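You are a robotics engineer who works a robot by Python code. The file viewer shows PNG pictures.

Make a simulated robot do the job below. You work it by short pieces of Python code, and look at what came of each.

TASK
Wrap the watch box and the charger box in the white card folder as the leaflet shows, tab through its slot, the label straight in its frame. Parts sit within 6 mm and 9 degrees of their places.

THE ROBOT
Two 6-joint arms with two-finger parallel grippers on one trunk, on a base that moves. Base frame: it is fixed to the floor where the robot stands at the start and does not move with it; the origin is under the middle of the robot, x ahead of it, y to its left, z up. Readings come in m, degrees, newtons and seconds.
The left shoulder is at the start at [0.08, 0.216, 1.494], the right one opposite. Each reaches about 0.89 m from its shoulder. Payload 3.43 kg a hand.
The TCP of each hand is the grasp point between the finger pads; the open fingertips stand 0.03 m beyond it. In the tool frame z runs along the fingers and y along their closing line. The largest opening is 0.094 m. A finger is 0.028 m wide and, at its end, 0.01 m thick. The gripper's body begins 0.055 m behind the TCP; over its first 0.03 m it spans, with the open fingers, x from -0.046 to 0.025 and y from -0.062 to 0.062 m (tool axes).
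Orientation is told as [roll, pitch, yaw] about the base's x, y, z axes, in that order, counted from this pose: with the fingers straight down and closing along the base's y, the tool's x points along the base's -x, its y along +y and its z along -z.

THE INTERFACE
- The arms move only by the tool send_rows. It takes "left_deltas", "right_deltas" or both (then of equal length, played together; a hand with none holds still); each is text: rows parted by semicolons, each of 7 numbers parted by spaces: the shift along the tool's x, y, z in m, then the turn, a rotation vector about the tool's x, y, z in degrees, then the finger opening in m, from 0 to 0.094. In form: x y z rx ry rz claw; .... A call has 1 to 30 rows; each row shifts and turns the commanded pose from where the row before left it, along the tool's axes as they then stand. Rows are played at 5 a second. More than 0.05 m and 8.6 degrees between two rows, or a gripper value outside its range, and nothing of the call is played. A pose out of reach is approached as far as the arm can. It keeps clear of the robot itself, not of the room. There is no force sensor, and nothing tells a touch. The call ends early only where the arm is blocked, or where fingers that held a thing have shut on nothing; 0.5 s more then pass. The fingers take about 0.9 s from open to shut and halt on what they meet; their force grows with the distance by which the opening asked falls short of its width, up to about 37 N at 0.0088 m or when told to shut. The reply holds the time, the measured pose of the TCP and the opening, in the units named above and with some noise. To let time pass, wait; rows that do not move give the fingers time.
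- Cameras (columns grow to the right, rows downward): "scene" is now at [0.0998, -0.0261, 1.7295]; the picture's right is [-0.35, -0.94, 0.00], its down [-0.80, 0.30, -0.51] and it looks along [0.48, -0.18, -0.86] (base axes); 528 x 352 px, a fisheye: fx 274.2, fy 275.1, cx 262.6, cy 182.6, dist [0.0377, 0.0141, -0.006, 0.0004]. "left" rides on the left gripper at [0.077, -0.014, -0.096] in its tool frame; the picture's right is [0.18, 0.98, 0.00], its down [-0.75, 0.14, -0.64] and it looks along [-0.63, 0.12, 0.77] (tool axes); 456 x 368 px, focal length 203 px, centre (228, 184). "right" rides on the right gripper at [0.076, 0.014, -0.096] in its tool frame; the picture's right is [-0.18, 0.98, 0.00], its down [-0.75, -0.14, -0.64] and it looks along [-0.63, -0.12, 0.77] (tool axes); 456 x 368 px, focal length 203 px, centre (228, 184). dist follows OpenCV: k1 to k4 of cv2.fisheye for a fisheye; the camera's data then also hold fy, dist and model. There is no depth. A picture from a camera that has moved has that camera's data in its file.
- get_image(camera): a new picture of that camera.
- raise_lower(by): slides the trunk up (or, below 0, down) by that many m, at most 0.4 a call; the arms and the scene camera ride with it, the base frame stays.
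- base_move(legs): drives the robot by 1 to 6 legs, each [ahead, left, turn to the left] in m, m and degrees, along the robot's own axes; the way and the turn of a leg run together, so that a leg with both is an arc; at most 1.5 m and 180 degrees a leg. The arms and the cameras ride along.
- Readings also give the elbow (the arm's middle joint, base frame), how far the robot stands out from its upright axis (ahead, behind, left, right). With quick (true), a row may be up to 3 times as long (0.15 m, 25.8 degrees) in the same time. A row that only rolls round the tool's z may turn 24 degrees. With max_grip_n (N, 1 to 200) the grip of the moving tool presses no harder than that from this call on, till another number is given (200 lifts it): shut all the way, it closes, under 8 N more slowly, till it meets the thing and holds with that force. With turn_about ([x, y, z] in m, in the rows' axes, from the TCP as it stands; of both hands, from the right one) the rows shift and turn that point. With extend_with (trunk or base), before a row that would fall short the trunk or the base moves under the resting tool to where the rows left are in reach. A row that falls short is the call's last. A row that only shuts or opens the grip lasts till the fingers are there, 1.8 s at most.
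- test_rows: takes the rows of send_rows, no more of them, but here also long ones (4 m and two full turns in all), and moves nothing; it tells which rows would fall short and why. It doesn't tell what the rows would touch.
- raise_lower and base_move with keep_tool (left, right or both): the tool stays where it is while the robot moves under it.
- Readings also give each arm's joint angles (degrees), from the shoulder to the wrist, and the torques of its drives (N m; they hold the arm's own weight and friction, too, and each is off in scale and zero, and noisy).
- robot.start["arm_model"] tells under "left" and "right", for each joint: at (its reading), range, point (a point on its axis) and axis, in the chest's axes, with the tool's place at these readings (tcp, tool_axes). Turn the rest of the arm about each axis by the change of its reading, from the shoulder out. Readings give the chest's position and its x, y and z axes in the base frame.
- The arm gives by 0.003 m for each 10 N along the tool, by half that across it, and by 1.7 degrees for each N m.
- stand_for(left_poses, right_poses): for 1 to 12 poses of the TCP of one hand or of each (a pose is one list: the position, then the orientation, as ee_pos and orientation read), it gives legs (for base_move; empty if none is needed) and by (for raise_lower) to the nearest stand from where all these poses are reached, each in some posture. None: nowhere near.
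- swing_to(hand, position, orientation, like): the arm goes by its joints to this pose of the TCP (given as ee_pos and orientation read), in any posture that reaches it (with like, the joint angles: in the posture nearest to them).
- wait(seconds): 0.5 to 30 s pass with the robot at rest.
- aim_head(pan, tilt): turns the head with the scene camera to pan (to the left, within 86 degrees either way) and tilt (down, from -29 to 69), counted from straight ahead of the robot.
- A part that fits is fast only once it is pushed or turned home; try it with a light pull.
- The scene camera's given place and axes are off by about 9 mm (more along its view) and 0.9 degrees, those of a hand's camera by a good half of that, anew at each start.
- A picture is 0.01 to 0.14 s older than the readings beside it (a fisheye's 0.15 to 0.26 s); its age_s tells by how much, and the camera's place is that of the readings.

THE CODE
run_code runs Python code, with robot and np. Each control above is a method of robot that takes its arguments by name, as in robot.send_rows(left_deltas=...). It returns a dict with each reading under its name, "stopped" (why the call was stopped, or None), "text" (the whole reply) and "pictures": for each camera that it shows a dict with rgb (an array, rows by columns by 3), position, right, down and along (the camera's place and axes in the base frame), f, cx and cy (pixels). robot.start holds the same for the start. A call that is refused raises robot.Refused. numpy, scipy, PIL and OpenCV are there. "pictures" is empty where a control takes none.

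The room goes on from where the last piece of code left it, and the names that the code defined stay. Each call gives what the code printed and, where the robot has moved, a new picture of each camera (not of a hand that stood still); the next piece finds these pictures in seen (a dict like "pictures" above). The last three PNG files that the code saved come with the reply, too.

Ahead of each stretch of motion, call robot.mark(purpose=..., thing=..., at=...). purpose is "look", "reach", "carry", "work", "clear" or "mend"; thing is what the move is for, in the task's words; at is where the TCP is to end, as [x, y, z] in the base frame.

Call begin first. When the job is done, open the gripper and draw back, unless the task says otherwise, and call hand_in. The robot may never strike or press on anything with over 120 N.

Request:
begin()

```text
The code runs in /workdir/runs/start0.
time: 0.0
left_ee_pos: [0.5256, 0.0834, 1.0351]
left_orientation: [0.0, 0.0, 0.0]
left_finger_gap: 0.0941
left_joint angles: [-16.7, 19.2, 0.0, 91.2, 0.0, -110.5, 16.7]
left_joint torques: [0.47, 14.85, -0.26, 7.86, 0.16, 0.01, 0.06]
left_elbow: [0.2305, 0.172, 1.1647]
right_ee_pos: [0.4423, -0.3321, 1.0342]
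right_orientation: [0.0, -0.1, 0.0]
right_finger_gap: 0.0942
right_joint angles: [17.8, 6.5, 0.0, 108.7, 0.0, -115.2, -17.8]
right_joint torques: [0.3, 11.54, 0.18, 6.07, 0.12, -0.13, 0.06]
right_elbow: [0.1535, -0.2405, 1.1391]
trunk travel left (down, up): [-0.825, 0.015]
robot x, y, heading: [-0.0005, 0.0015, 0.1]
stands out: [0.573, 0.332, 0.304, 0.394]
chest position: [-0.0001, 0.0006, 1.4937]
chest axes: [[1.0, 0.0, -0.0002], [0.0, 1.0, 0.0001], [0.0002, -0.0001, 1.0]]
head pan, tilt: [-20.5, 59.2]
at 0 s; pictures: scene, right, left
```

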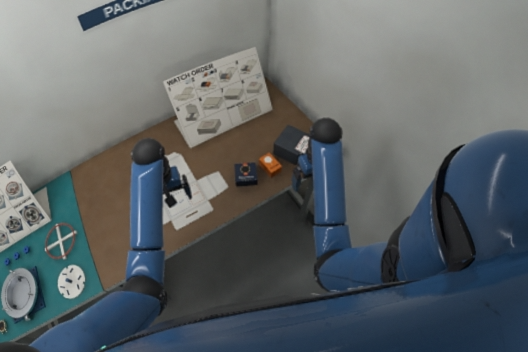

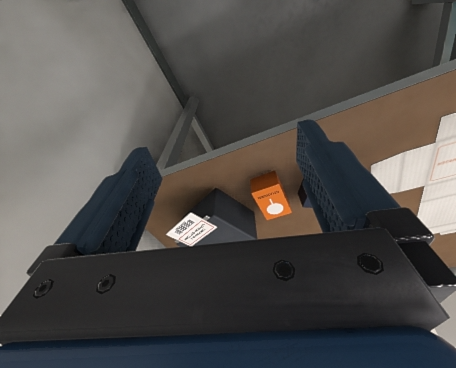

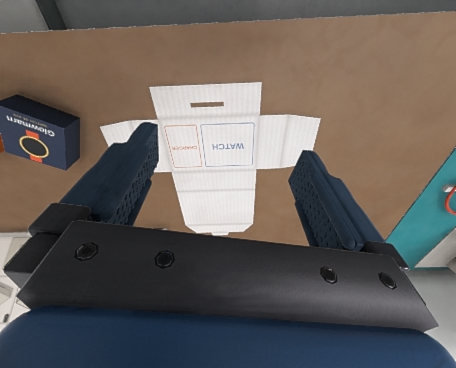

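```python
import cv2, json
from PIL import Image
print(robot.start.keys())
for k,v in robot.start['pictures'].items():
    print(k,{a:b for a,b in v.items() if a!='rgb'})
print(robot.start['arm_model'])
def crop(img,x0,y0,x1,y1,s,name):
    Image.fromarray(img[y0:y1,x0:x1]).resize(((x1-x0)*s,(y1-y0)*s),Image.LANCZOS).save(name)
sc=robot.start['pictures']['scene']['rgb']
crop(sc,150,35,290,160,8,'a.png')
crop(sc,130,100,350,250,6,'b.png')
```

```text
dict_keys(['stopped', 'text', 'time', 'left_ee_pos', 'left_orientation', 'left_finger_gap', 'left_joint angles', 'left_joint torques', 'left_elbow', 'right_ee_pos', 'right_orientation', 'right_finger_gap', 'right_joint angles', 'right_joint torques', 'right_elbow', 'trunk travel left (down, up)', 'robot x, y, heading', 'stands out', 'chest position', 'chest axes', 'head pan, tilt', 'pictures', 'arm_model'])
scene {'position': array([ 0.0998, -0.0261,  1.7295]), 'right': array([-0.351 , -0.9364,  0.    ]), 'down': array([-0.8042,  0.3014, -0.5123]), 'along': array([ 0.4797, -0.1798, -0.8588]), 'f': 274.2, 'cx': 262.6, 'cy': 182.6, 'fy': 275.1, 'dist': array([ 0.0377,  0.0141, -0.006 ,  0.0004]), 'model': 'fisheye', 'age_s': 0.152}
right {'position': array([ 0.3667, -0.3177,  1.1324]), 'right': array([ 0.184 ,  0.983 , -0.0015]), 'down': array([ 0.7537, -0.1401,  0.6421]), 'along': array([ 0.6309, -0.1192, -0.7666]), 'f': 203.1, 'cx': 228.0, 'cy': 184.0, 'age_s': 0.048}
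left {'position': array([0.4499, 0.0677, 1.1321]), 'right': array([-1.837e-01,  9.830e-01,  4.000e-04]), 'down': array([0.7538, 0.1406, 0.6419]), 'along': array([ 0.6309,  0.1182, -0.7668]), 'f': 203.1, 'cx': 228.0, 'cy': 184.0, 'age_s': 0.035}
{'left': {'at': [-16.7, 19.24, 0.0, 91.24, 0.0, -110.48, 16.7], 'range': [[-107.0, 107.0], [-66.0, 124.0], [0.0, 0.0], [2.0, 147.0], [-164.0, 164.0], [-115.0, 115.0], [-172.0, 172.0]], 'point': [[0.0796, 0.2157, 0.1021], [0.0797, 0.2157, 0.0002], [0.114, 0.2054, -0.1024], [0.2276, 0.1713, -0.3297], [0.3312, 0.1402, -0.3288], [0.5249, 0.0821, -0.2532], [0.525, 0.0821, -0.3232]], 'axis': [[-0.0002, 0.0001, 1.0], [-0.2874, -0.9578, 0.0], [0.0, 0.0, 0.0], [-0.2874, -0.9578, 0.0], [-0.8972, 0.2692, -0.3501], [-0.2874, -0.9578, 0.0], [-0.0003, 0.0001, 1.0]], 'slides': [False, False, False, False, False, False, False], 'tcp': [0.525, 0.0821, -0.4582], 'tool_axes': [[-1.0, 0.0, -0.0003], [0.0, 1.0, -0.0001], [0.0003, -0.0001, -1.0]]}, 'right': {'at': [17.76, 6.52, 0.0, 108.72, -0.03, -115.17, -17.82], 'range': [[-107.0, 107.0], [-66.0, 124.0], [0.0, 0.0], [2.0, 147.0], [-164.0, 164.0], [-115.0, 115.0], [-172.0, 172.0]], 'point': [[0.0796, -0.2155, 0.1021], [0.0797, -0.2156, 0.0002], [0.0914, -0.2193, -0.1078], [0.1539, -0.2393, -0.3556], [0.2565, -0.2722, -0.3458], [0.4425, -0.3318, -0.2536], [0.4426, -0.3318, -0.3236]], 'axis': [[0.0002, -0.0001, -1.0], [-0.3051, -0.9523, 0.0], [0.0, 0.0, 0.0], [-0.3051, -0.9523, 0.0], [0.8613, -0.2759, 0.4267], [-0.3053, -0.9523, 0.0004], [0.0013, -0.0009, -1.0]], 'slides': [False, False, False, False, False, False, False], 'tcp': [0.4428, -0.332, -0.4586], 'tool_axes': [[-1.0, -0.0008, -0.0013], [-0.0008, 1.0, -0.0009], [0.0013, -0.0009, -1.0]]}}
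at 0 s; pictures: a.png, b.png
```

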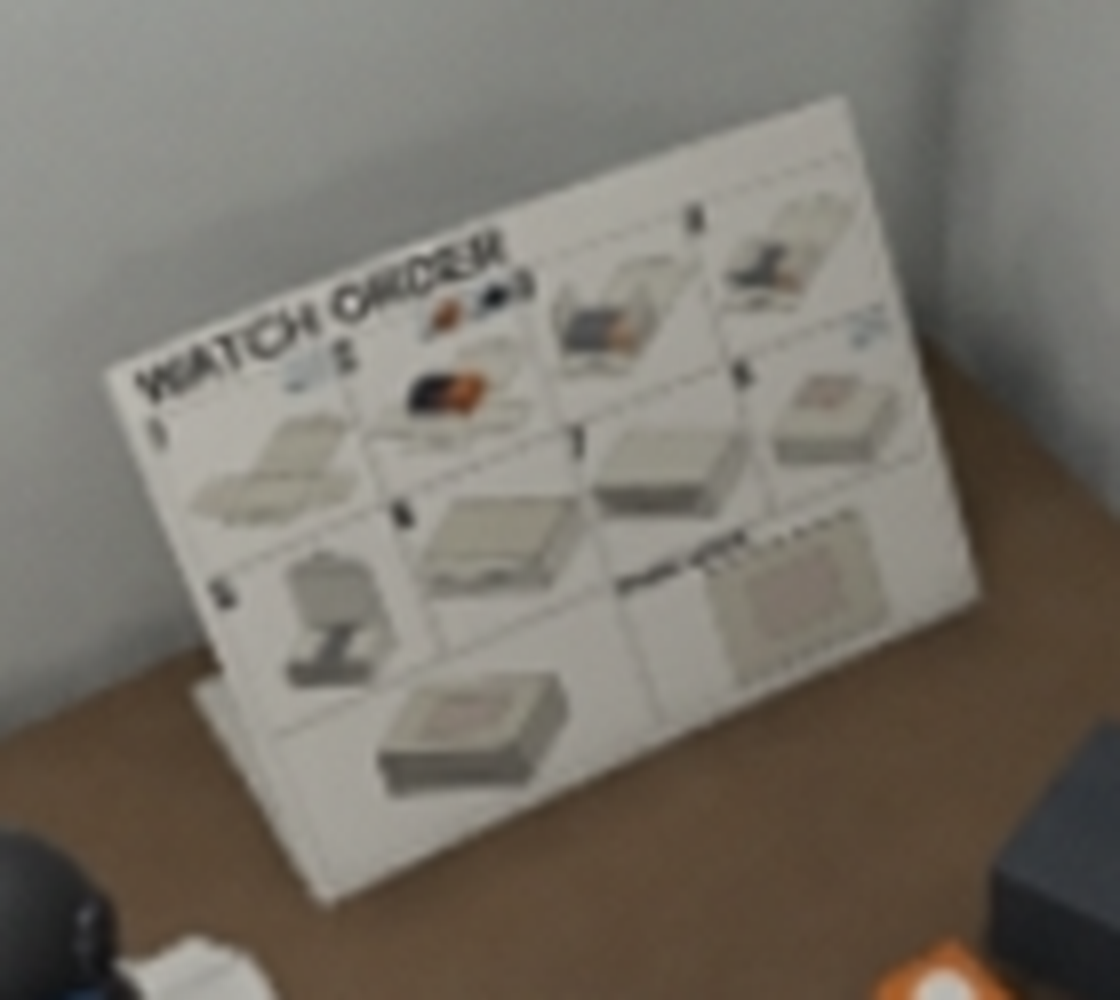

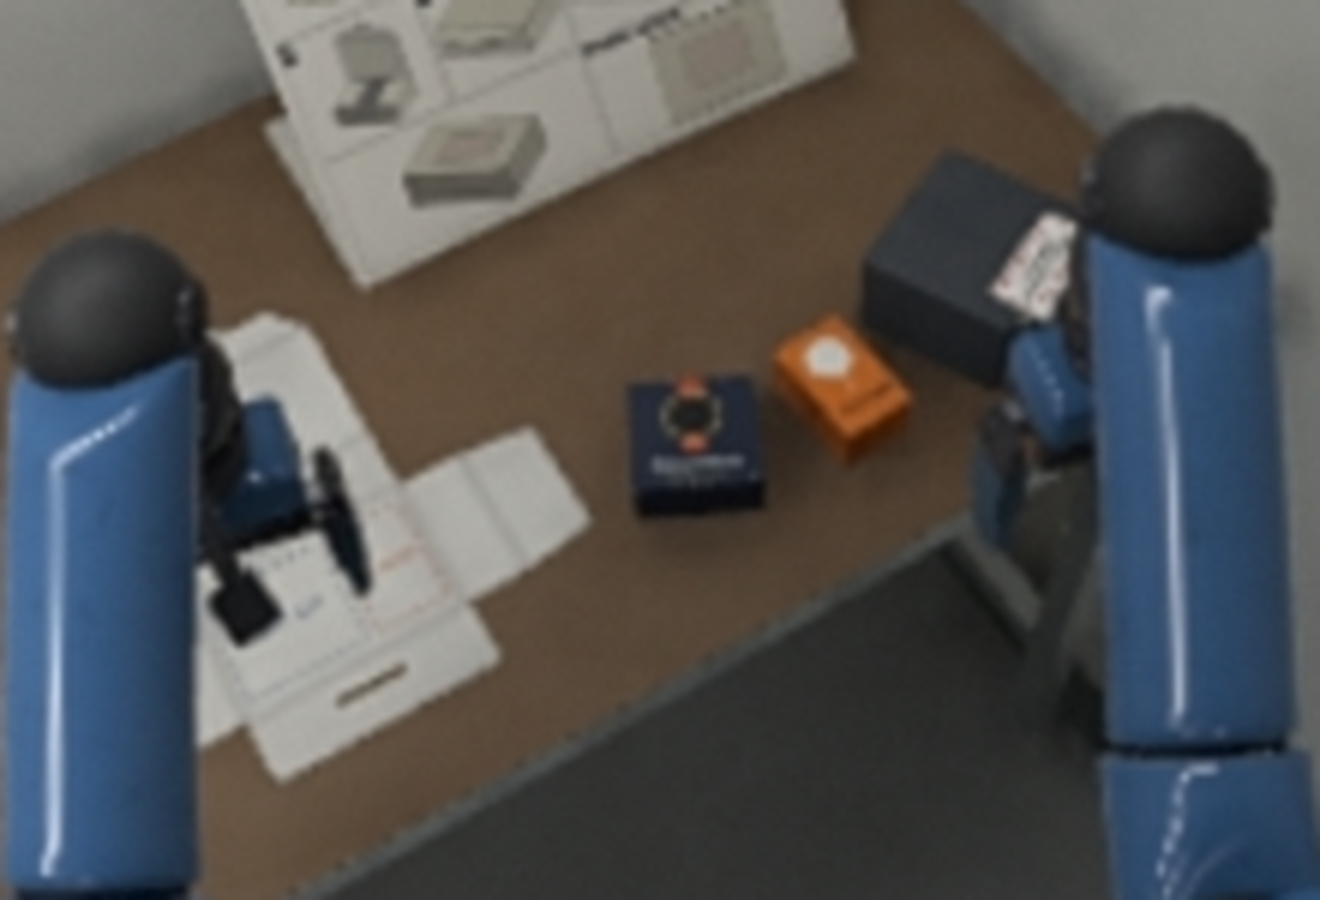

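```python
from scipy.spatial.transform import Rotation as Rot
def grab(cam,n=1):
    ims=[];
    for i in range(n):
        r=robot.get_image(camera=cam); p=r['pictures'][cam]; ims.append(p['rgb'].astype(np.float32))
    p=dict(p); p['rgb']=np.clip(np.mean(ims,0),0,255).astype(np.uint8); p['f32']=np.mean(ims,0)
    return p
def ray(p,u,v):
    if p.get('model')=='fisheye':
        K=np.array([[p['f'],0,p['cx']],[0,p['fy'],p['cy']],[0,0,1]])
        x,y=cv2.fisheye.undistortPoints(np.array([[[u,v]]],float),K,np.array(p['dist'],float))[0,0]
    else:
        x=(u-p['cx'])/p['f'];y=(v-p['cy'])/p['f']
    d=p['right']*x+p['down']*y+p['along']
    return d/np.linalg.norm(d)
def onz(p,u,v,z):
    d=ray(p,u,v);return p['position']+d*(z-p['position'][2])/d[2]
def proj(p,P):
    P=np.atleast_2d(np.array(P,float))-p['position']
    c=np.stack([P@p['right'],P@p['down'],P@p['along']],1)
    if p.get('model')=='fisheye':
        K=np.array([[p['f'],0,p['cx']],[0,p['fy'],p['cy']],[0,0,1]])
        return cv2.fisheye.distortPoints((c[:,:2]/c[:,2:])[None],K,np.array(p['dist'],float))[0]
    return c[:,:2]/c[:,2:]*p['f']+[p['cx'],p['cy']]
def tri(obs):
    A=np.zeros((3,3));b=np.zeros(3)
    for p,u,v in obs:
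        d=ray(p,u,v);M=np.eye(3)-np.outer(d,d);A+=M;b+=M@p['position']
    X=np.linalg.solve(A,b)
    return X,[np.round(proj(p,X)[0]-[u,v],1) for p,u,v in obs]
from PIL import ImageDraw
def zoom(p,x0,y0,x1,y1,s,name,pts=None,step=10,gam=1.0):
    img=p['rgb'] if isinstance(p,dict) else p
    if gam!=1.0: img=(255*(img/255.)**gam).astype(np.uint8)
    im=Image.fromarray(img[y0:y1,x0:x1]).resize(((x1-x0)*s,(y1-y0)*s),Image.BICUBIC)
    d=ImageDraw.Draw(im)
    for x in range((x0//step+1)*step,x1,step):
        X=(x-x0+.5)*s; d.line([X,0,X,6],fill=(255,255,0)); d.text((X-8,7),str(x),fill=(255,255,0))
    for y in range((y0//step+1)*step,y1,step):
        Y=(y-y0+.5)*s; d.line([0,Y,6,Y],fill=(255,255,0)); d.text((8,Y-5),str(y),fill=(255,255,0))
    if pts is not None:
        for u,v in pts:
            X=(u-x0+.5)*s;Y=(v-y0+.5)*s; d.ellipse([X-3,Y-3,X+3,Y+3],outline=(0,255,0))
    im.save(name)
S0=grab('scene',12);L0=grab('left',8);R0=grab('right',8)
r=robot.get_image(camera='left');print(r['text'])
zoom(S0,155,40,280,155,9,'a.png')
zoom(L0,90,70,330,250,5,'b.png')
zoom(R0,150,150,330,260,7,'c.png')
```

```text
taken
at 0 s; pictures: a.png, b.png, c.png
```

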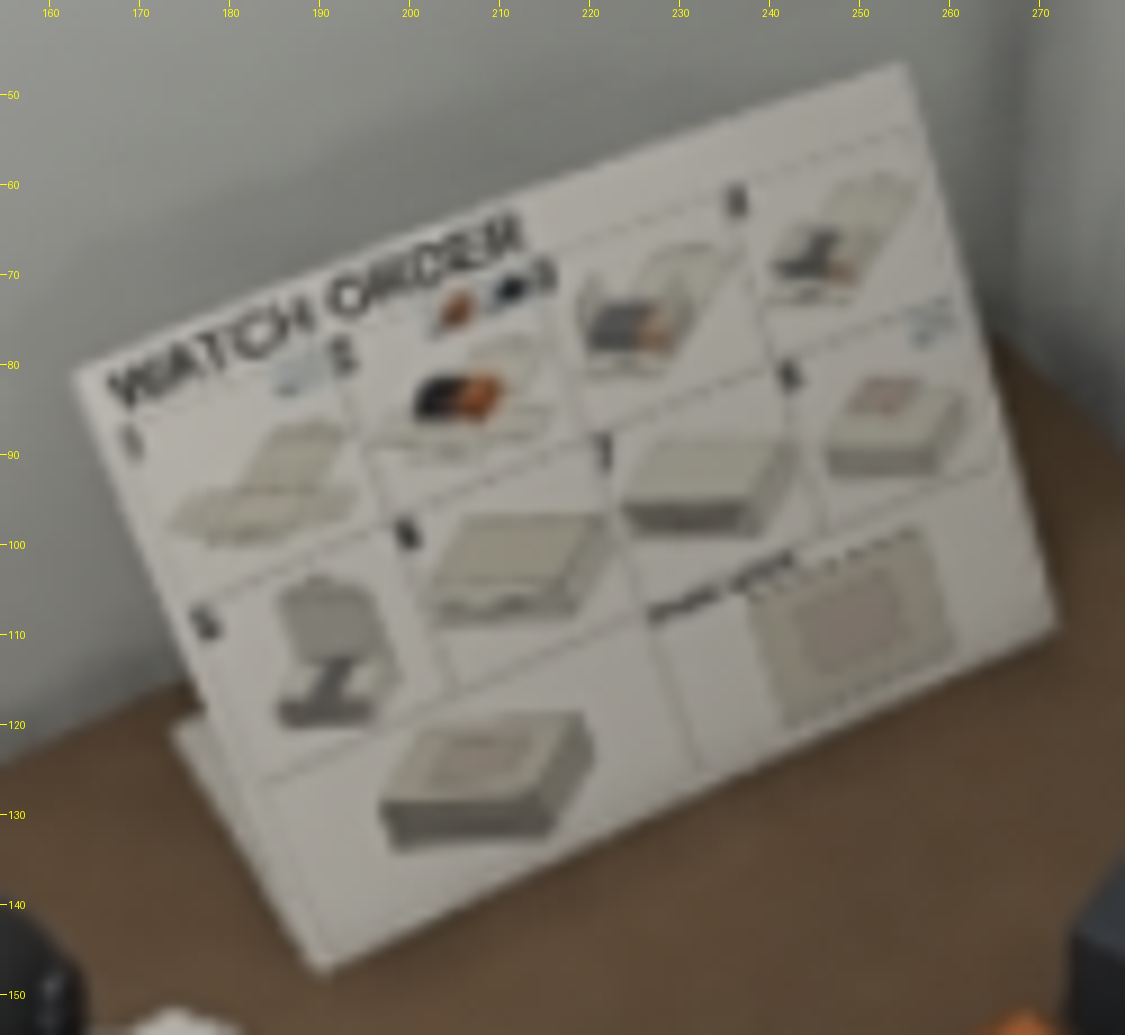

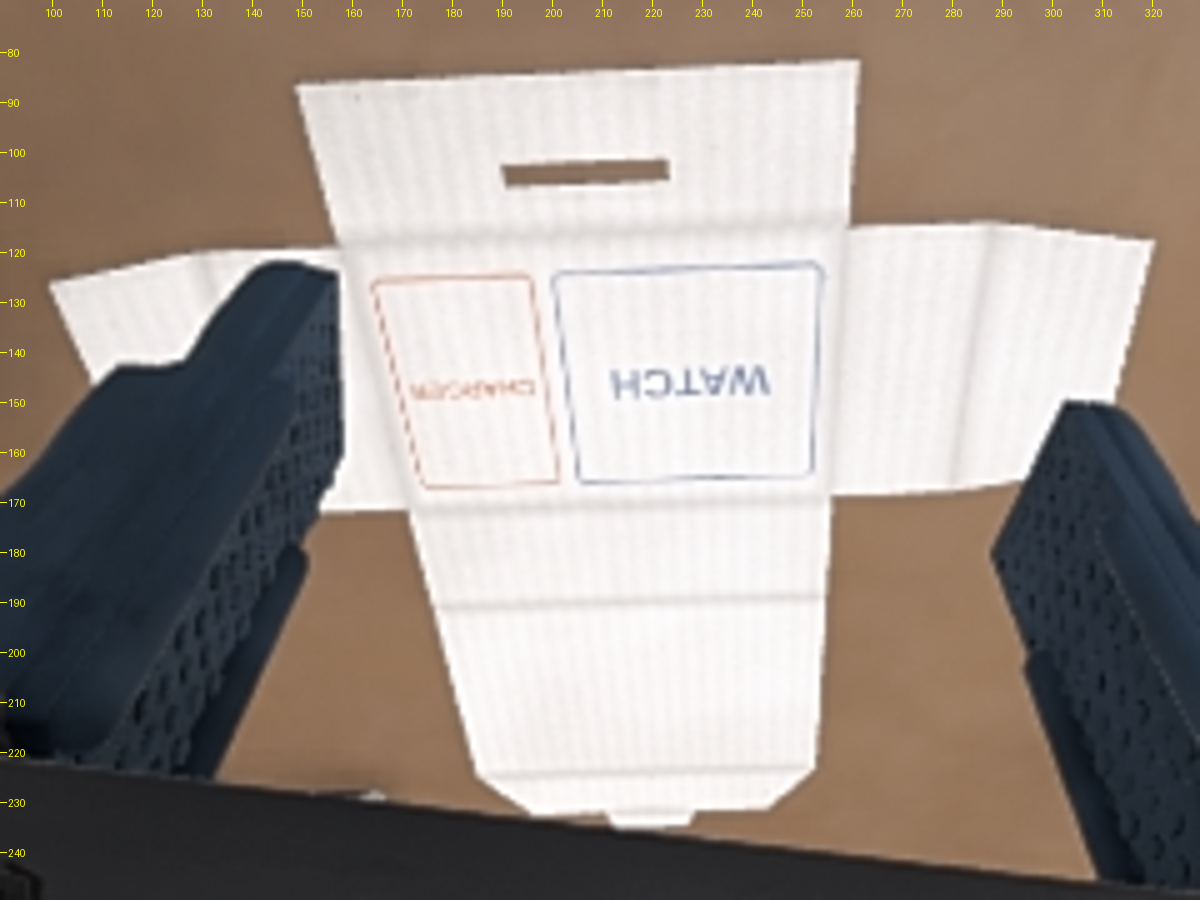

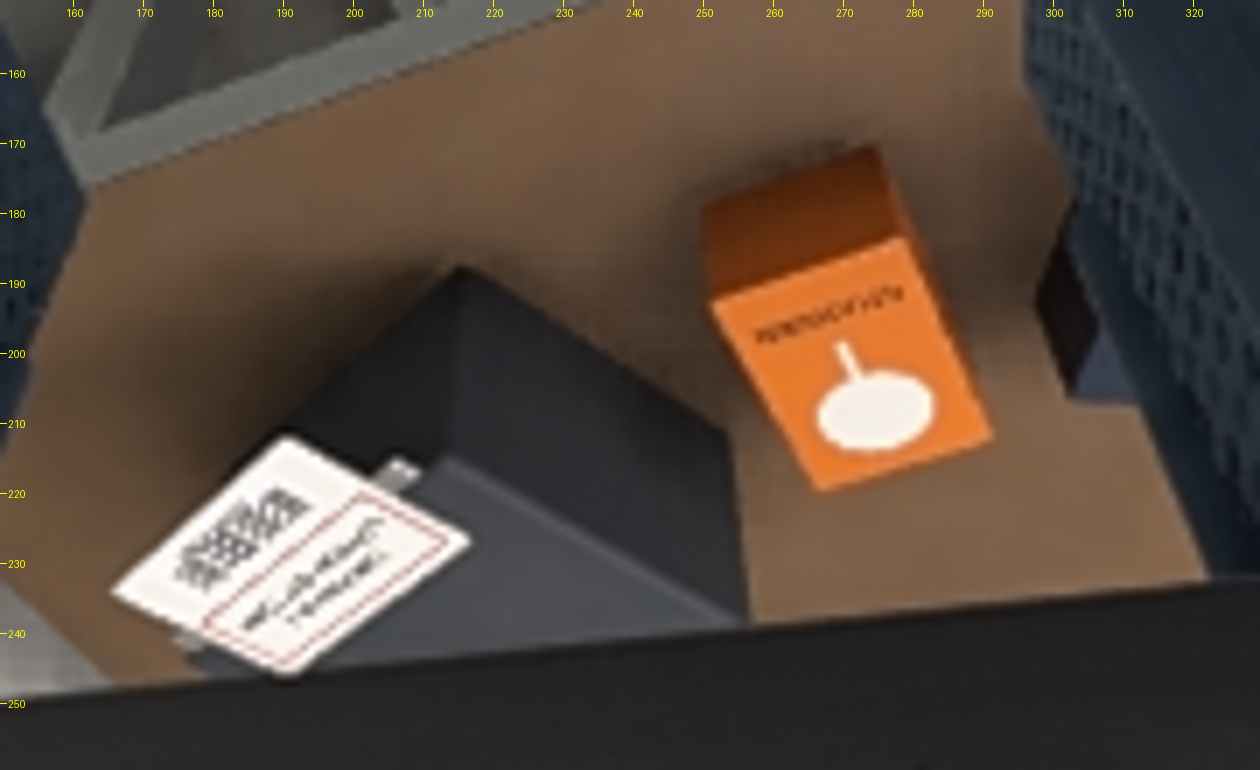

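```python
zoom(S0,150,140,240,240,11,'a.png')
zoom(S0,225,115,325,195,12,'b.png',gam=0.7)
zoom(L0,0,80,110,190,9,'c.png',gam=0.6)
```

```text
at 0 s; pictures: a.png, b.png, c.png
```

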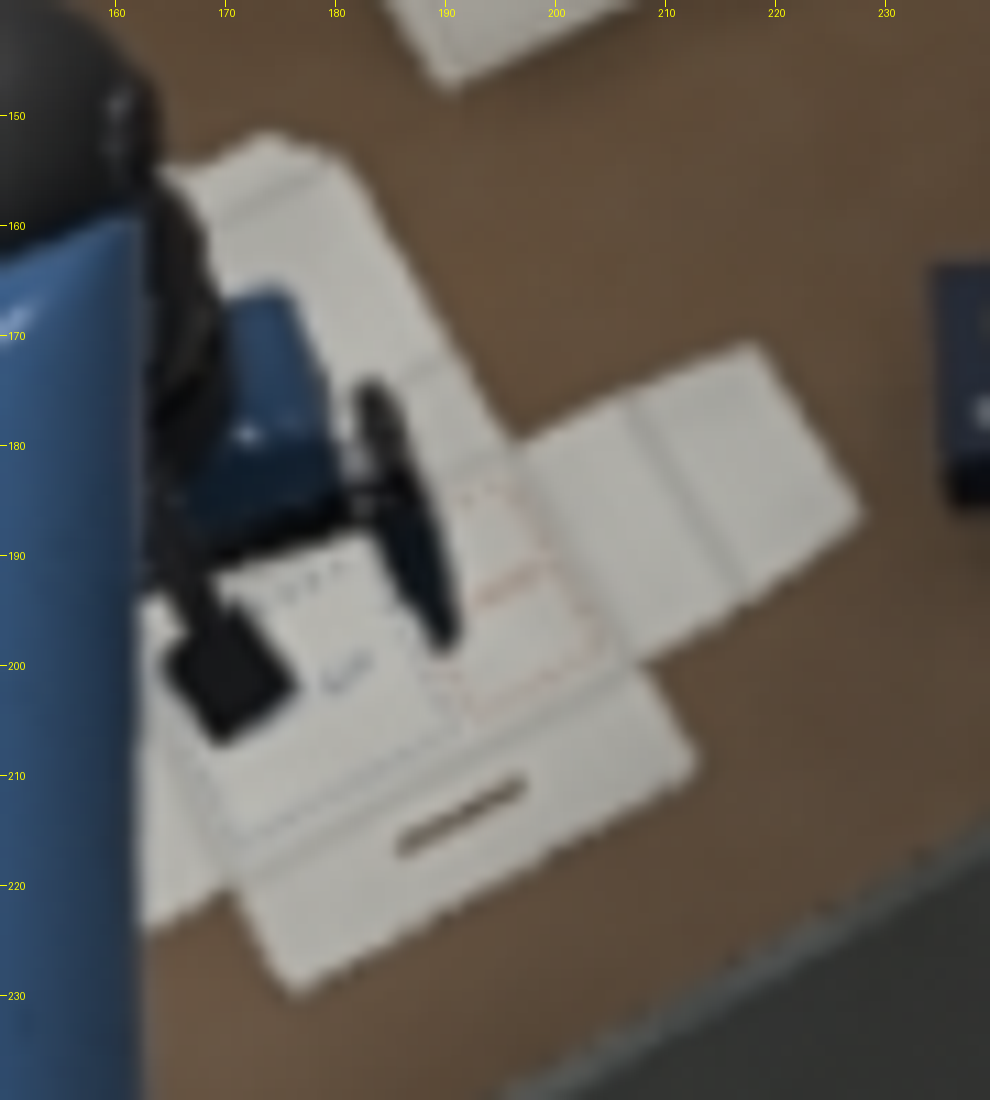

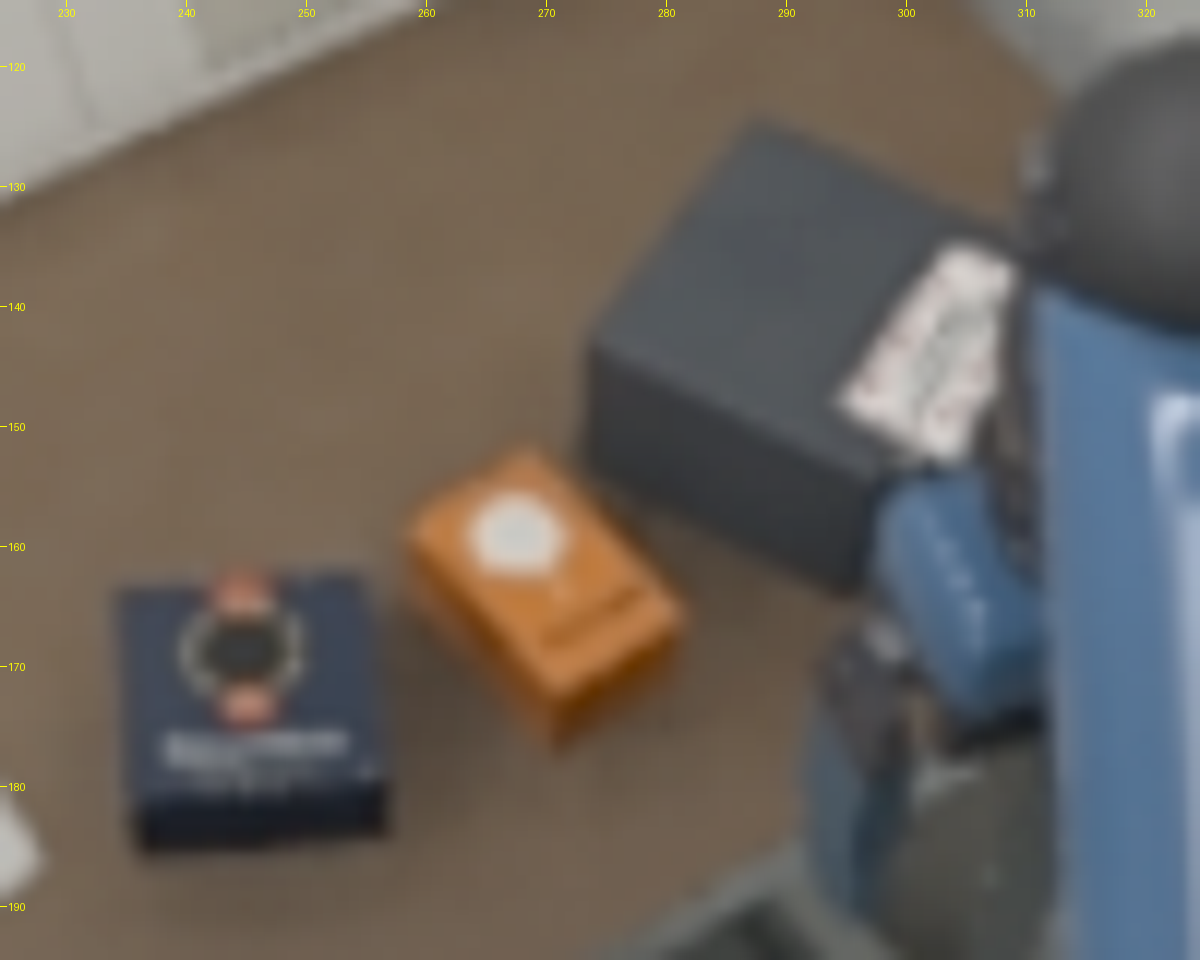

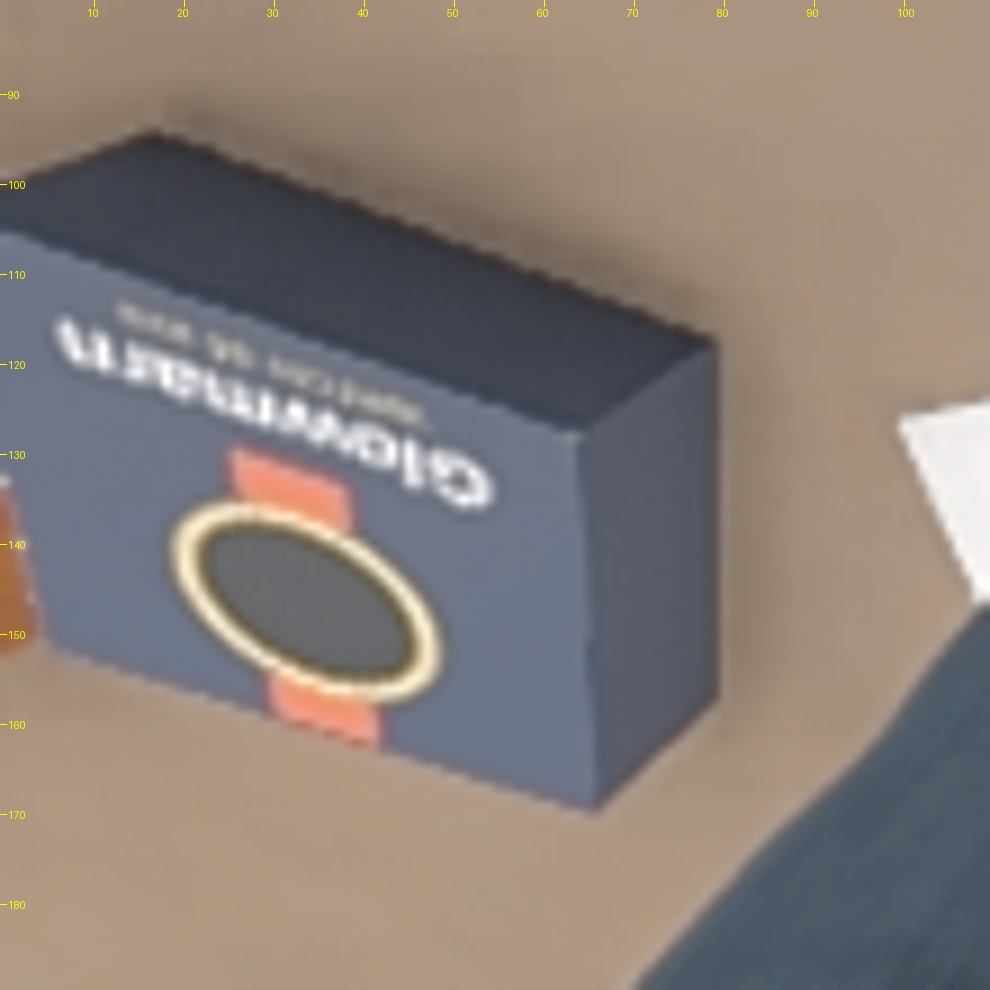

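```python
np.set_printoptions(precision=4,suppress=True,linewidth=160)
T={
'frontwall R':[(S0,213,209.3),(L0,148.6,86.6)],
'frontwall L':[(S0,176.3,230.3),(L0,261.3,81.5)],
'wingR near':[(S0,228.3,186.3),(L0,99,126)],
'slot R':[(S0,197.3,210.8),(L0,190,104.8)],
'slot L':[(S0,185.5,217),(L0,223.2,103.2)],
'base back R':[(S0,196.2,180),(L0,171,171.3)],
'watch top FL':[(S0,235.2,181.3),(L0,64,127.3)],
'watch top BL':[(S0,233.8,163.3),(L0,65.7,170)],
'watch top BR':[(S0,254.8,162.2),(L0,4.5,151)],
'watch bot FL':[(S0,235.8,186),(L0,79.5,117)],
'watch bot FR':[(S0,256.8,184.2),(L0,16.5,93.8)],
'ch top FL':[(S0,270.5,172.3),(R0,278.3,183.2)],
'ch top FR':[(S0,281.8,165.5),(R0,250.8,192.7)],
'ch top BL':[(S0,258,158.7),(R0,291.2,212)],
'ch top BR':[(S0,268.8,151.3),(R0,266.5,219.8)],
'ch bot FL':[(S0,270.7,177.5),(R0,274.5,170)],
'label BL':[(S0,294,148.3),(R0,216.8,226.6)],
'label BR':[(S0,304,134.3),(R0,190,246.8)],
'disp top BL':[(S0,273.5,143),(R0,256.5,239)],
'disp bot FL':[(S0,295.5,164.5),(R0,215.5,187.2)],
}
for k,o in T.items(): print(k,*tri(o))
```

```text
frontwall R [ 0.5257 -0.0062  0.8953] [array([-0. ,  0.2]), array([-0.4,  0.6])]
frontwall L [0.5018 0.1262 0.8771] [array([ 2.7, -0.6]), array([8.1, 2.1])]
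wingR near [ 0.6011 -0.083   0.8731] [array([0.4, 1.4]), array([-0.5,  3.9])]
slot R [0.5254 0.0435 0.9234] [array([ 0.1, -0.2]), array([ 0.5, -0.6])]
slot L [0.5092 0.0797 0.9429] [array([ 1.2, -1.2]), array([ 5.7, -2.1])]
base back R [0.6592 0.0181 0.881 ] [array([1.6, 2.1]), array([1.4, 6.1])]
watch top FL [ 0.5964 -0.1105  0.8991] [array([0.5, 1.5]), array([-0.2,  4.5])]
watch top BL [ 0.6712 -0.1309  0.8962] [array([1.1, 1.9]), array([0.9, 5.4])]
watch top BR [ 0.652  -0.2049  0.8937] [array([0.7, 1.5]), array([0.6, 4.5])]
watch bot FL [ 0.5956 -0.1093  0.8678] [array([0.3, 1.5]), array([-0.6,  4.1])]
watch bot FR [ 0.5808 -0.1847  0.8607] [array([0.2, 1.3]), array([-0.4,  3.7])]
ch top FL [ 0.6475 -0.2652  0.8106] [array([ 0. , -0.2]), array([ 0.2, -0.3])]
ch top FR [ 0.6657 -0.3229  0.8066] [array([ 0.2, -0.5]), array([ 0.5, -0.9])]
ch top BL [ 0.7205 -0.2402  0.8253] [array([ 0.3, -0.9]), array([ 0.9, -1.5])]
ch top BR [ 0.7408 -0.2955  0.8232] [array([ 0.4, -0.7]), array([ 0.8, -1.1])]
ch bot FL [ 0.646  -0.2664  0.7694] [array([-0. ,  0.3]), array([-0.1,  0.5])]
label BL [ 0.6972 -0.3948  0.8582] [array([ 2. , -1.6]), array([ 4.3, -2.8])]
label BR [ 0.7315 -0.4576  0.8797] [array([ 2.8, -1.1]), array([ 5.7, -1.8])]
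disp top BL [ 0.746  -0.3204  0.8657] [array([ 1.1, -1.4]), array([ 2.4, -2.4])]
disp bot FL [ 0.6981 -0.4099  0.73  ] [array([ 0.6, -1. ]), array([ 1.3, -1.5])]
at 0 s; pictures: none, as the robot has not moved
```

```python
zoom(R0,356,100,456,245,8,'a.png')
zoom(R0,0,0,456,368,3,'b.png',step=20)
zoom(L0,0,0,456,368,3,'c.png',step=20)
```

```text
at 0 s; pictures: a.png, b.png, c.png
```

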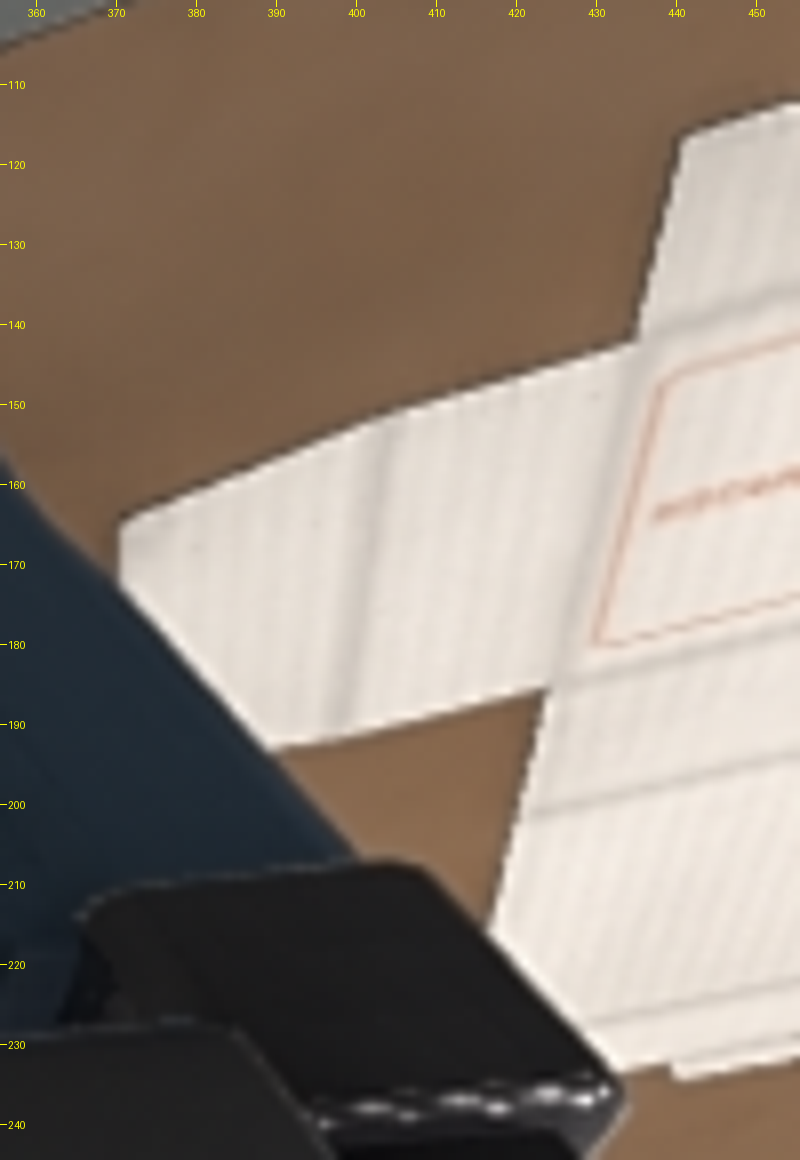

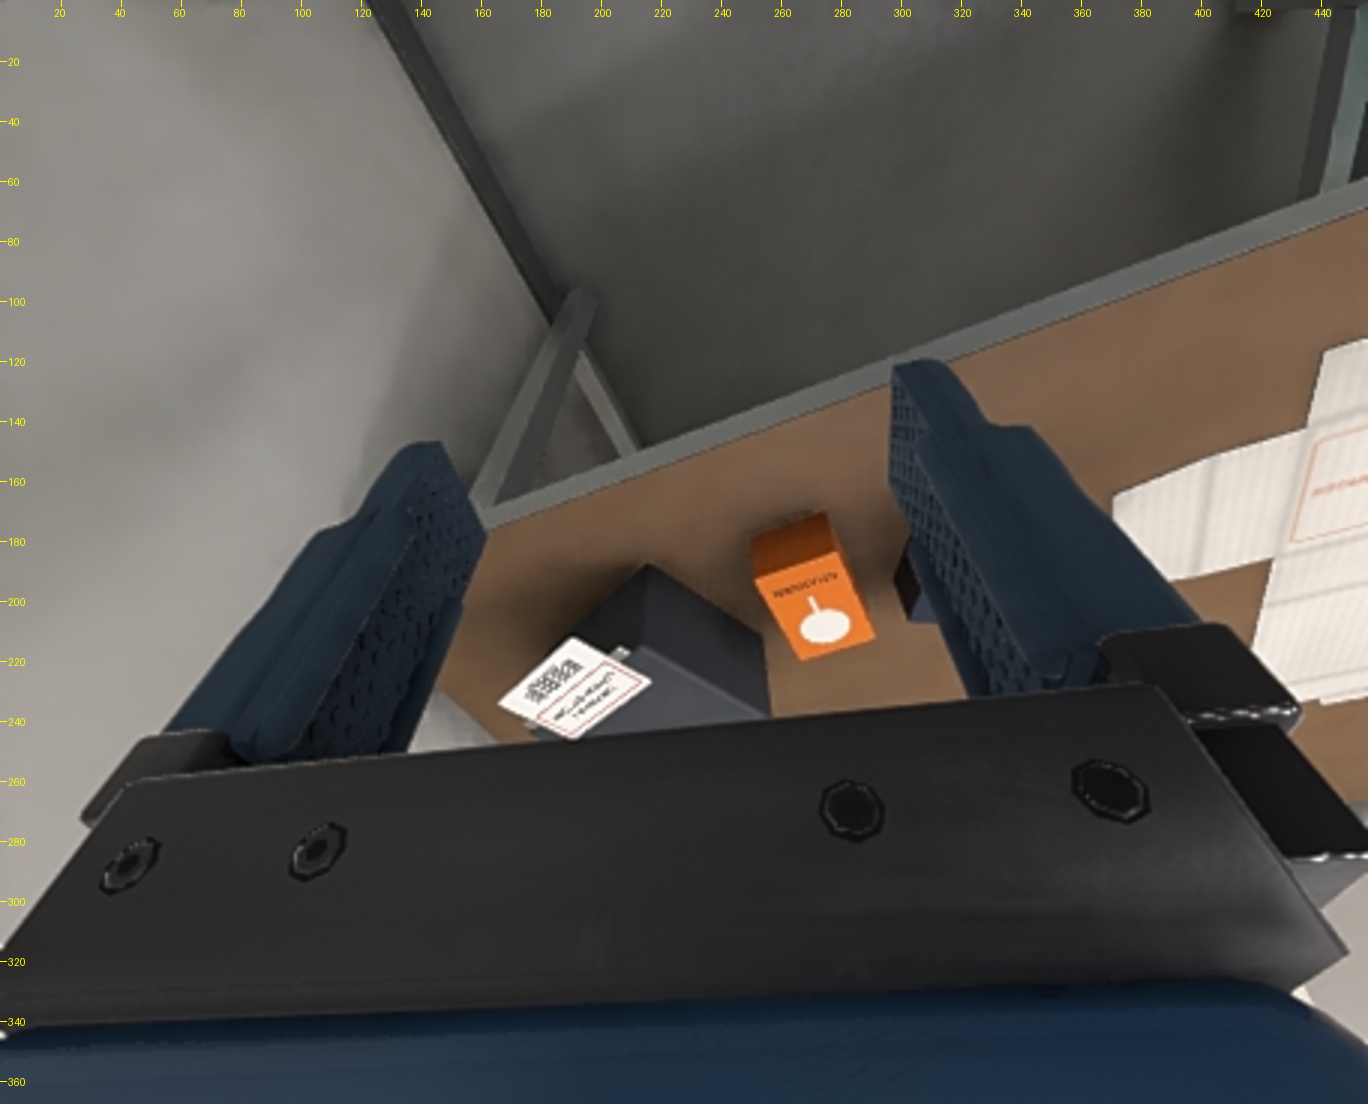

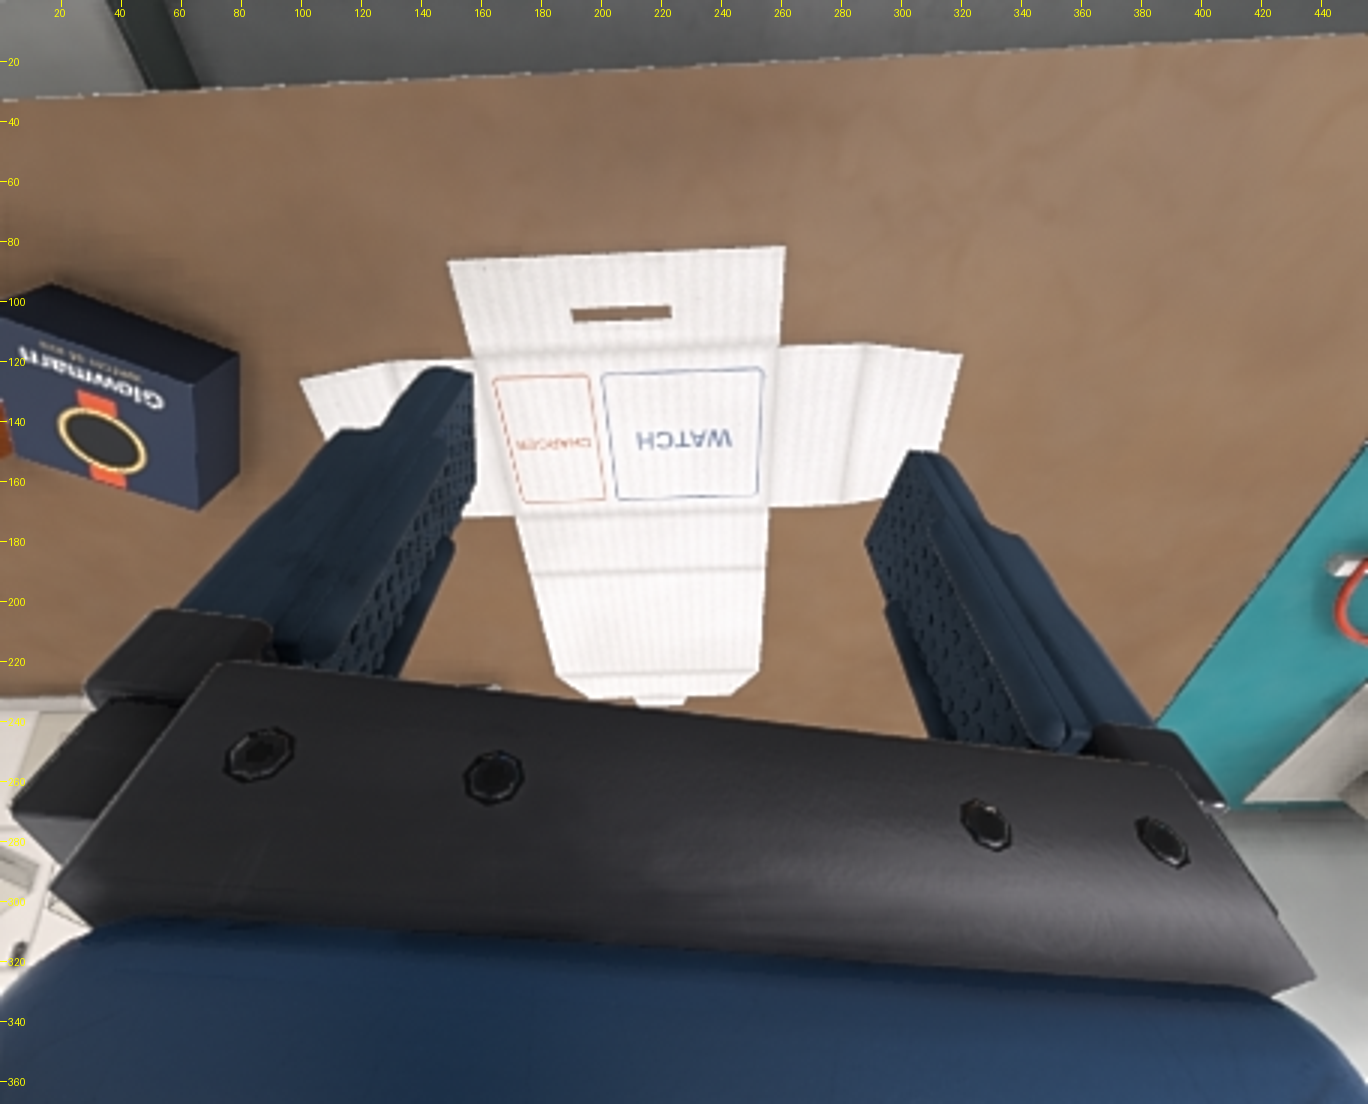

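```python
T2={'frontwall R':[(R0,440.5,116.3),(L0,148.6,86.6)],
'wingR near':[(R0,370.3,164.7),(L0,99,126)],
'base back R':[(R0,423.7,185.4),(L0,171,171.3)],
'base front R':[(R0,435,142.2),(L0,157.4,118.8)],
'tab R':[(R0,440,234.6),(L0,212,235.2)],
'watch top BR':[(R0,302.5,207),(L0,4.5,151)],
}
for k,o in T2.items(): print(k,*tri(o))
```

```text
frontwall R [ 0.5436 -0.025   0.8319] [array([-0.3,  1.1]), array([ 0.3, -1.2])]
wingR near [ 0.6181 -0.1053  0.8306] [array([0. , 0.3]), array([ 0.1, -0.4])]
base back R [0.6851 0.0061 0.8334] [array([ 0., -0.]), array([-0.,  0.])]
base front R [ 0.5881 -0.0146  0.8332] [array([-0.1,  0.5]), array([ 0.1, -0.5])]
tab R [0.8564 0.1048 0.8377] [array([ 0., -0.]), array([-0.,  0.])]
watch top BR [ 0.6656 -0.2317  0.8676] [array([ 0., -0.]), array([-0.,  0.])]
at 0 s; pictures: none, as the robot has not moved
```

```python
ZT=0.833
def ortho(p,z,xr,yr,res,name=None,grid=0.02,gam=1.0):
    xs=np.arange(xr[1],xr[0],-res);ys=np.arange(yr[1],yr[0],-res)
    X,Y=np.meshgrid(xs,ys,indexing='ij')
    uv=proj(p,np.stack([X.ravel(),Y.ravel(),np.full(X.size,z)],1)).reshape(X.shape+(2,)).astype(np.float32)
    im=cv2.remap(p['rgb'],uv[...,0],uv[...,1],cv2.INTER_CUBIC)
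    if gam!=1.0: im=(255*(im/255.)**gam).astype(np.uint8)
    if name:
        I=Image.fromarray(im);d=ImageDraw.Draw(I)
        for x in np.arange(np.ceil(xr[0]/grid)*grid,xr[1],grid):
            v=(xr[1]-x)/res; d.line([0,v,8,v],fill=(255,255,0)); d.text((10,v-5),'%.2f'%x,fill=(255,255,0))
        for y in np.arange(np.ceil(yr[0]/grid)*grid,yr[1],grid):
            u=(yr[1]-y)/res; d.line([u,0,u,8],fill=(255,255,0)); d.text((u-12,10),'%.2f'%y,fill=(255,255,0))
        I.save(name)
    return im
ortho(L0,ZT,(0.42,0.92),(-0.28,0.32),0.0005,'a.png')
ortho(S0,ZT,(0.35,1.2),(-0.6,0.45),0.001,'b.png',grid=0.05)
P={'fwR':(148.6,86.6),'fwL':(261.3,81.5),'bFR':(157.4,118.8),'bFL':(259.3,114.8),'bBR':(171,171.3),'bBL':(255.7,168.4),
'lidcR':(176.5,191),'lidcL':(254.6,188.6),'flapcR':(184.8,224.6),'flapcL':(252.5,222.8),'flapeR':(195.8,232.6),'flapeL':(243,231.2),
'tab0R':(210.5,232.2),'tab0L':(228.2,231.8),'tab1R':(212,235.2),'tab1L':(227,234.6),
'slot1R':(189.6,102.4),'slot1L':(223.2,101),'slot0R':(190.4,107),'slot0L':(223.3,105.5),
'wLc_n':(288,113.6),'wLc_f':(279.5,167.5),'wLe_n':(320.5,117.6),'wRc_n':(128.3,120),'wRe_n':(99,126),
'W_FL':(254.3,121.6),'W_FR':(200,124),'W_BL':(251.7,164.6),'W_BR':(205.2,166.2),'C_FL':(195.5,124.2),'C_FR':(163.7,125.6),'C_BL':(201.3,166.3),'C_BR':(174.2,167.2)}
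W={k:onz(L0,*v,ZT) for k,v in P.items()}
c0=np.mean([W[k] for k in['bFR','bFL','bBR','bBL']],0)
ey=W['fwL']-W['fwR']+W['bFL']-W['bFR']+W['bBL']-W['bBR'];ey/=np.linalg.norm(ey);ex=np.cross(ey,[0,0,1])
print(c0,ex,np.degrees(np.arctan2(ex[1],ex[0])))
for k,v in W.items(): print(k,v,np.round([1000*(v-c0)@ex,1000*(v-c0)@ey],1))
```

```text
[0.62   0.0706 0.833 ] [ 0.9746  0.2239 -0.    ] 12.937280720478208
fwR [ 0.5449 -0.0251  0.833 ] [-94.7 -76.4]
fwL [0.5103 0.1249 0.833 ] [-94.7  77.4]
bFR [ 0.5891 -0.0149  0.833 ] [-49.3 -76.4]
bFL [0.5548 0.135  0.833 ] [-49.1  77.4]
bBR [0.6854 0.006  0.833 ] [ 49.2 -77.6]
bBL [0.6507 0.1562 0.833 ] [49.1 76.6]
lidcR [0.7324 0.017  0.833 ] [ 97.6 -77.4]
lidcL [0.698  0.1672 0.833 ] [97.6 76.7]
flapcR [0.8343 0.0383 0.833 ] [201.6 -79.4]
flapcL [0.7994 0.1901 0.833 ] [201.6  76.3]
flapeR [0.8598 0.0657 0.833 ] [232.6 -58.4]
flapeL [0.8337 0.1759 0.833 ] [231.9  54.8]
tab0R [0.8518 0.1002 0.833 ] [232.5 -23. ]
tab0L [0.8425 0.1417 0.833 ] [232.7  19.5]
tab1R [0.8629 0.1054 0.833 ] [244.5 -20.5]
tab1L [0.8538 0.1408 0.833 ] [243.6  16.1]
slot1R [0.5558 0.0315 0.833 ] [-71.3 -23.7]
slot1L [0.545  0.0786 0.833 ] [-71.3  24.6]
slot0R [0.5621 0.033  0.833 ] [-64.8 -23.6]
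slot0L [0.5512 0.0798 0.833 ] [-65.   24.4]
wLc_n [0.5453 0.1765 0.833 ] [-49.1 120. ]
wLc_f [0.641  0.1977 0.833 ] [ 48.9 119.2]
wLe_n [0.542 0.227 0.833] [-41.  169.9]
wRc_n [ 0.5991 -0.0584  0.833 ] [ -49.2 -121. ]
wRe_n [ 0.6174 -0.1042  0.833 ] [ -41.6 -169.8]
W_FL [0.5664 0.1305 0.833 ] [-38.8  70.4]
W_FR [0.5855 0.0493 0.833 ] [-38.4 -13. ]
W_BL [0.644 0.147 0.833] [40.5 69.1]
W_BR [0.6626 0.0661 0.833 ] [ 40.5 -13.9]
C_FL [0.5871 0.0425 0.833 ] [-38.4 -20. ]
C_FR [ 0.5984 -0.0057  0.833 ] [-38.2 -69.5]
C_BL [0.6641 0.0592 0.833 ] [ 40.5 -20.9]
C_BR [0.675  0.0116 0.833 ] [ 40.4 -69.8]
at 0 s; pictures: a.png, b.png
```

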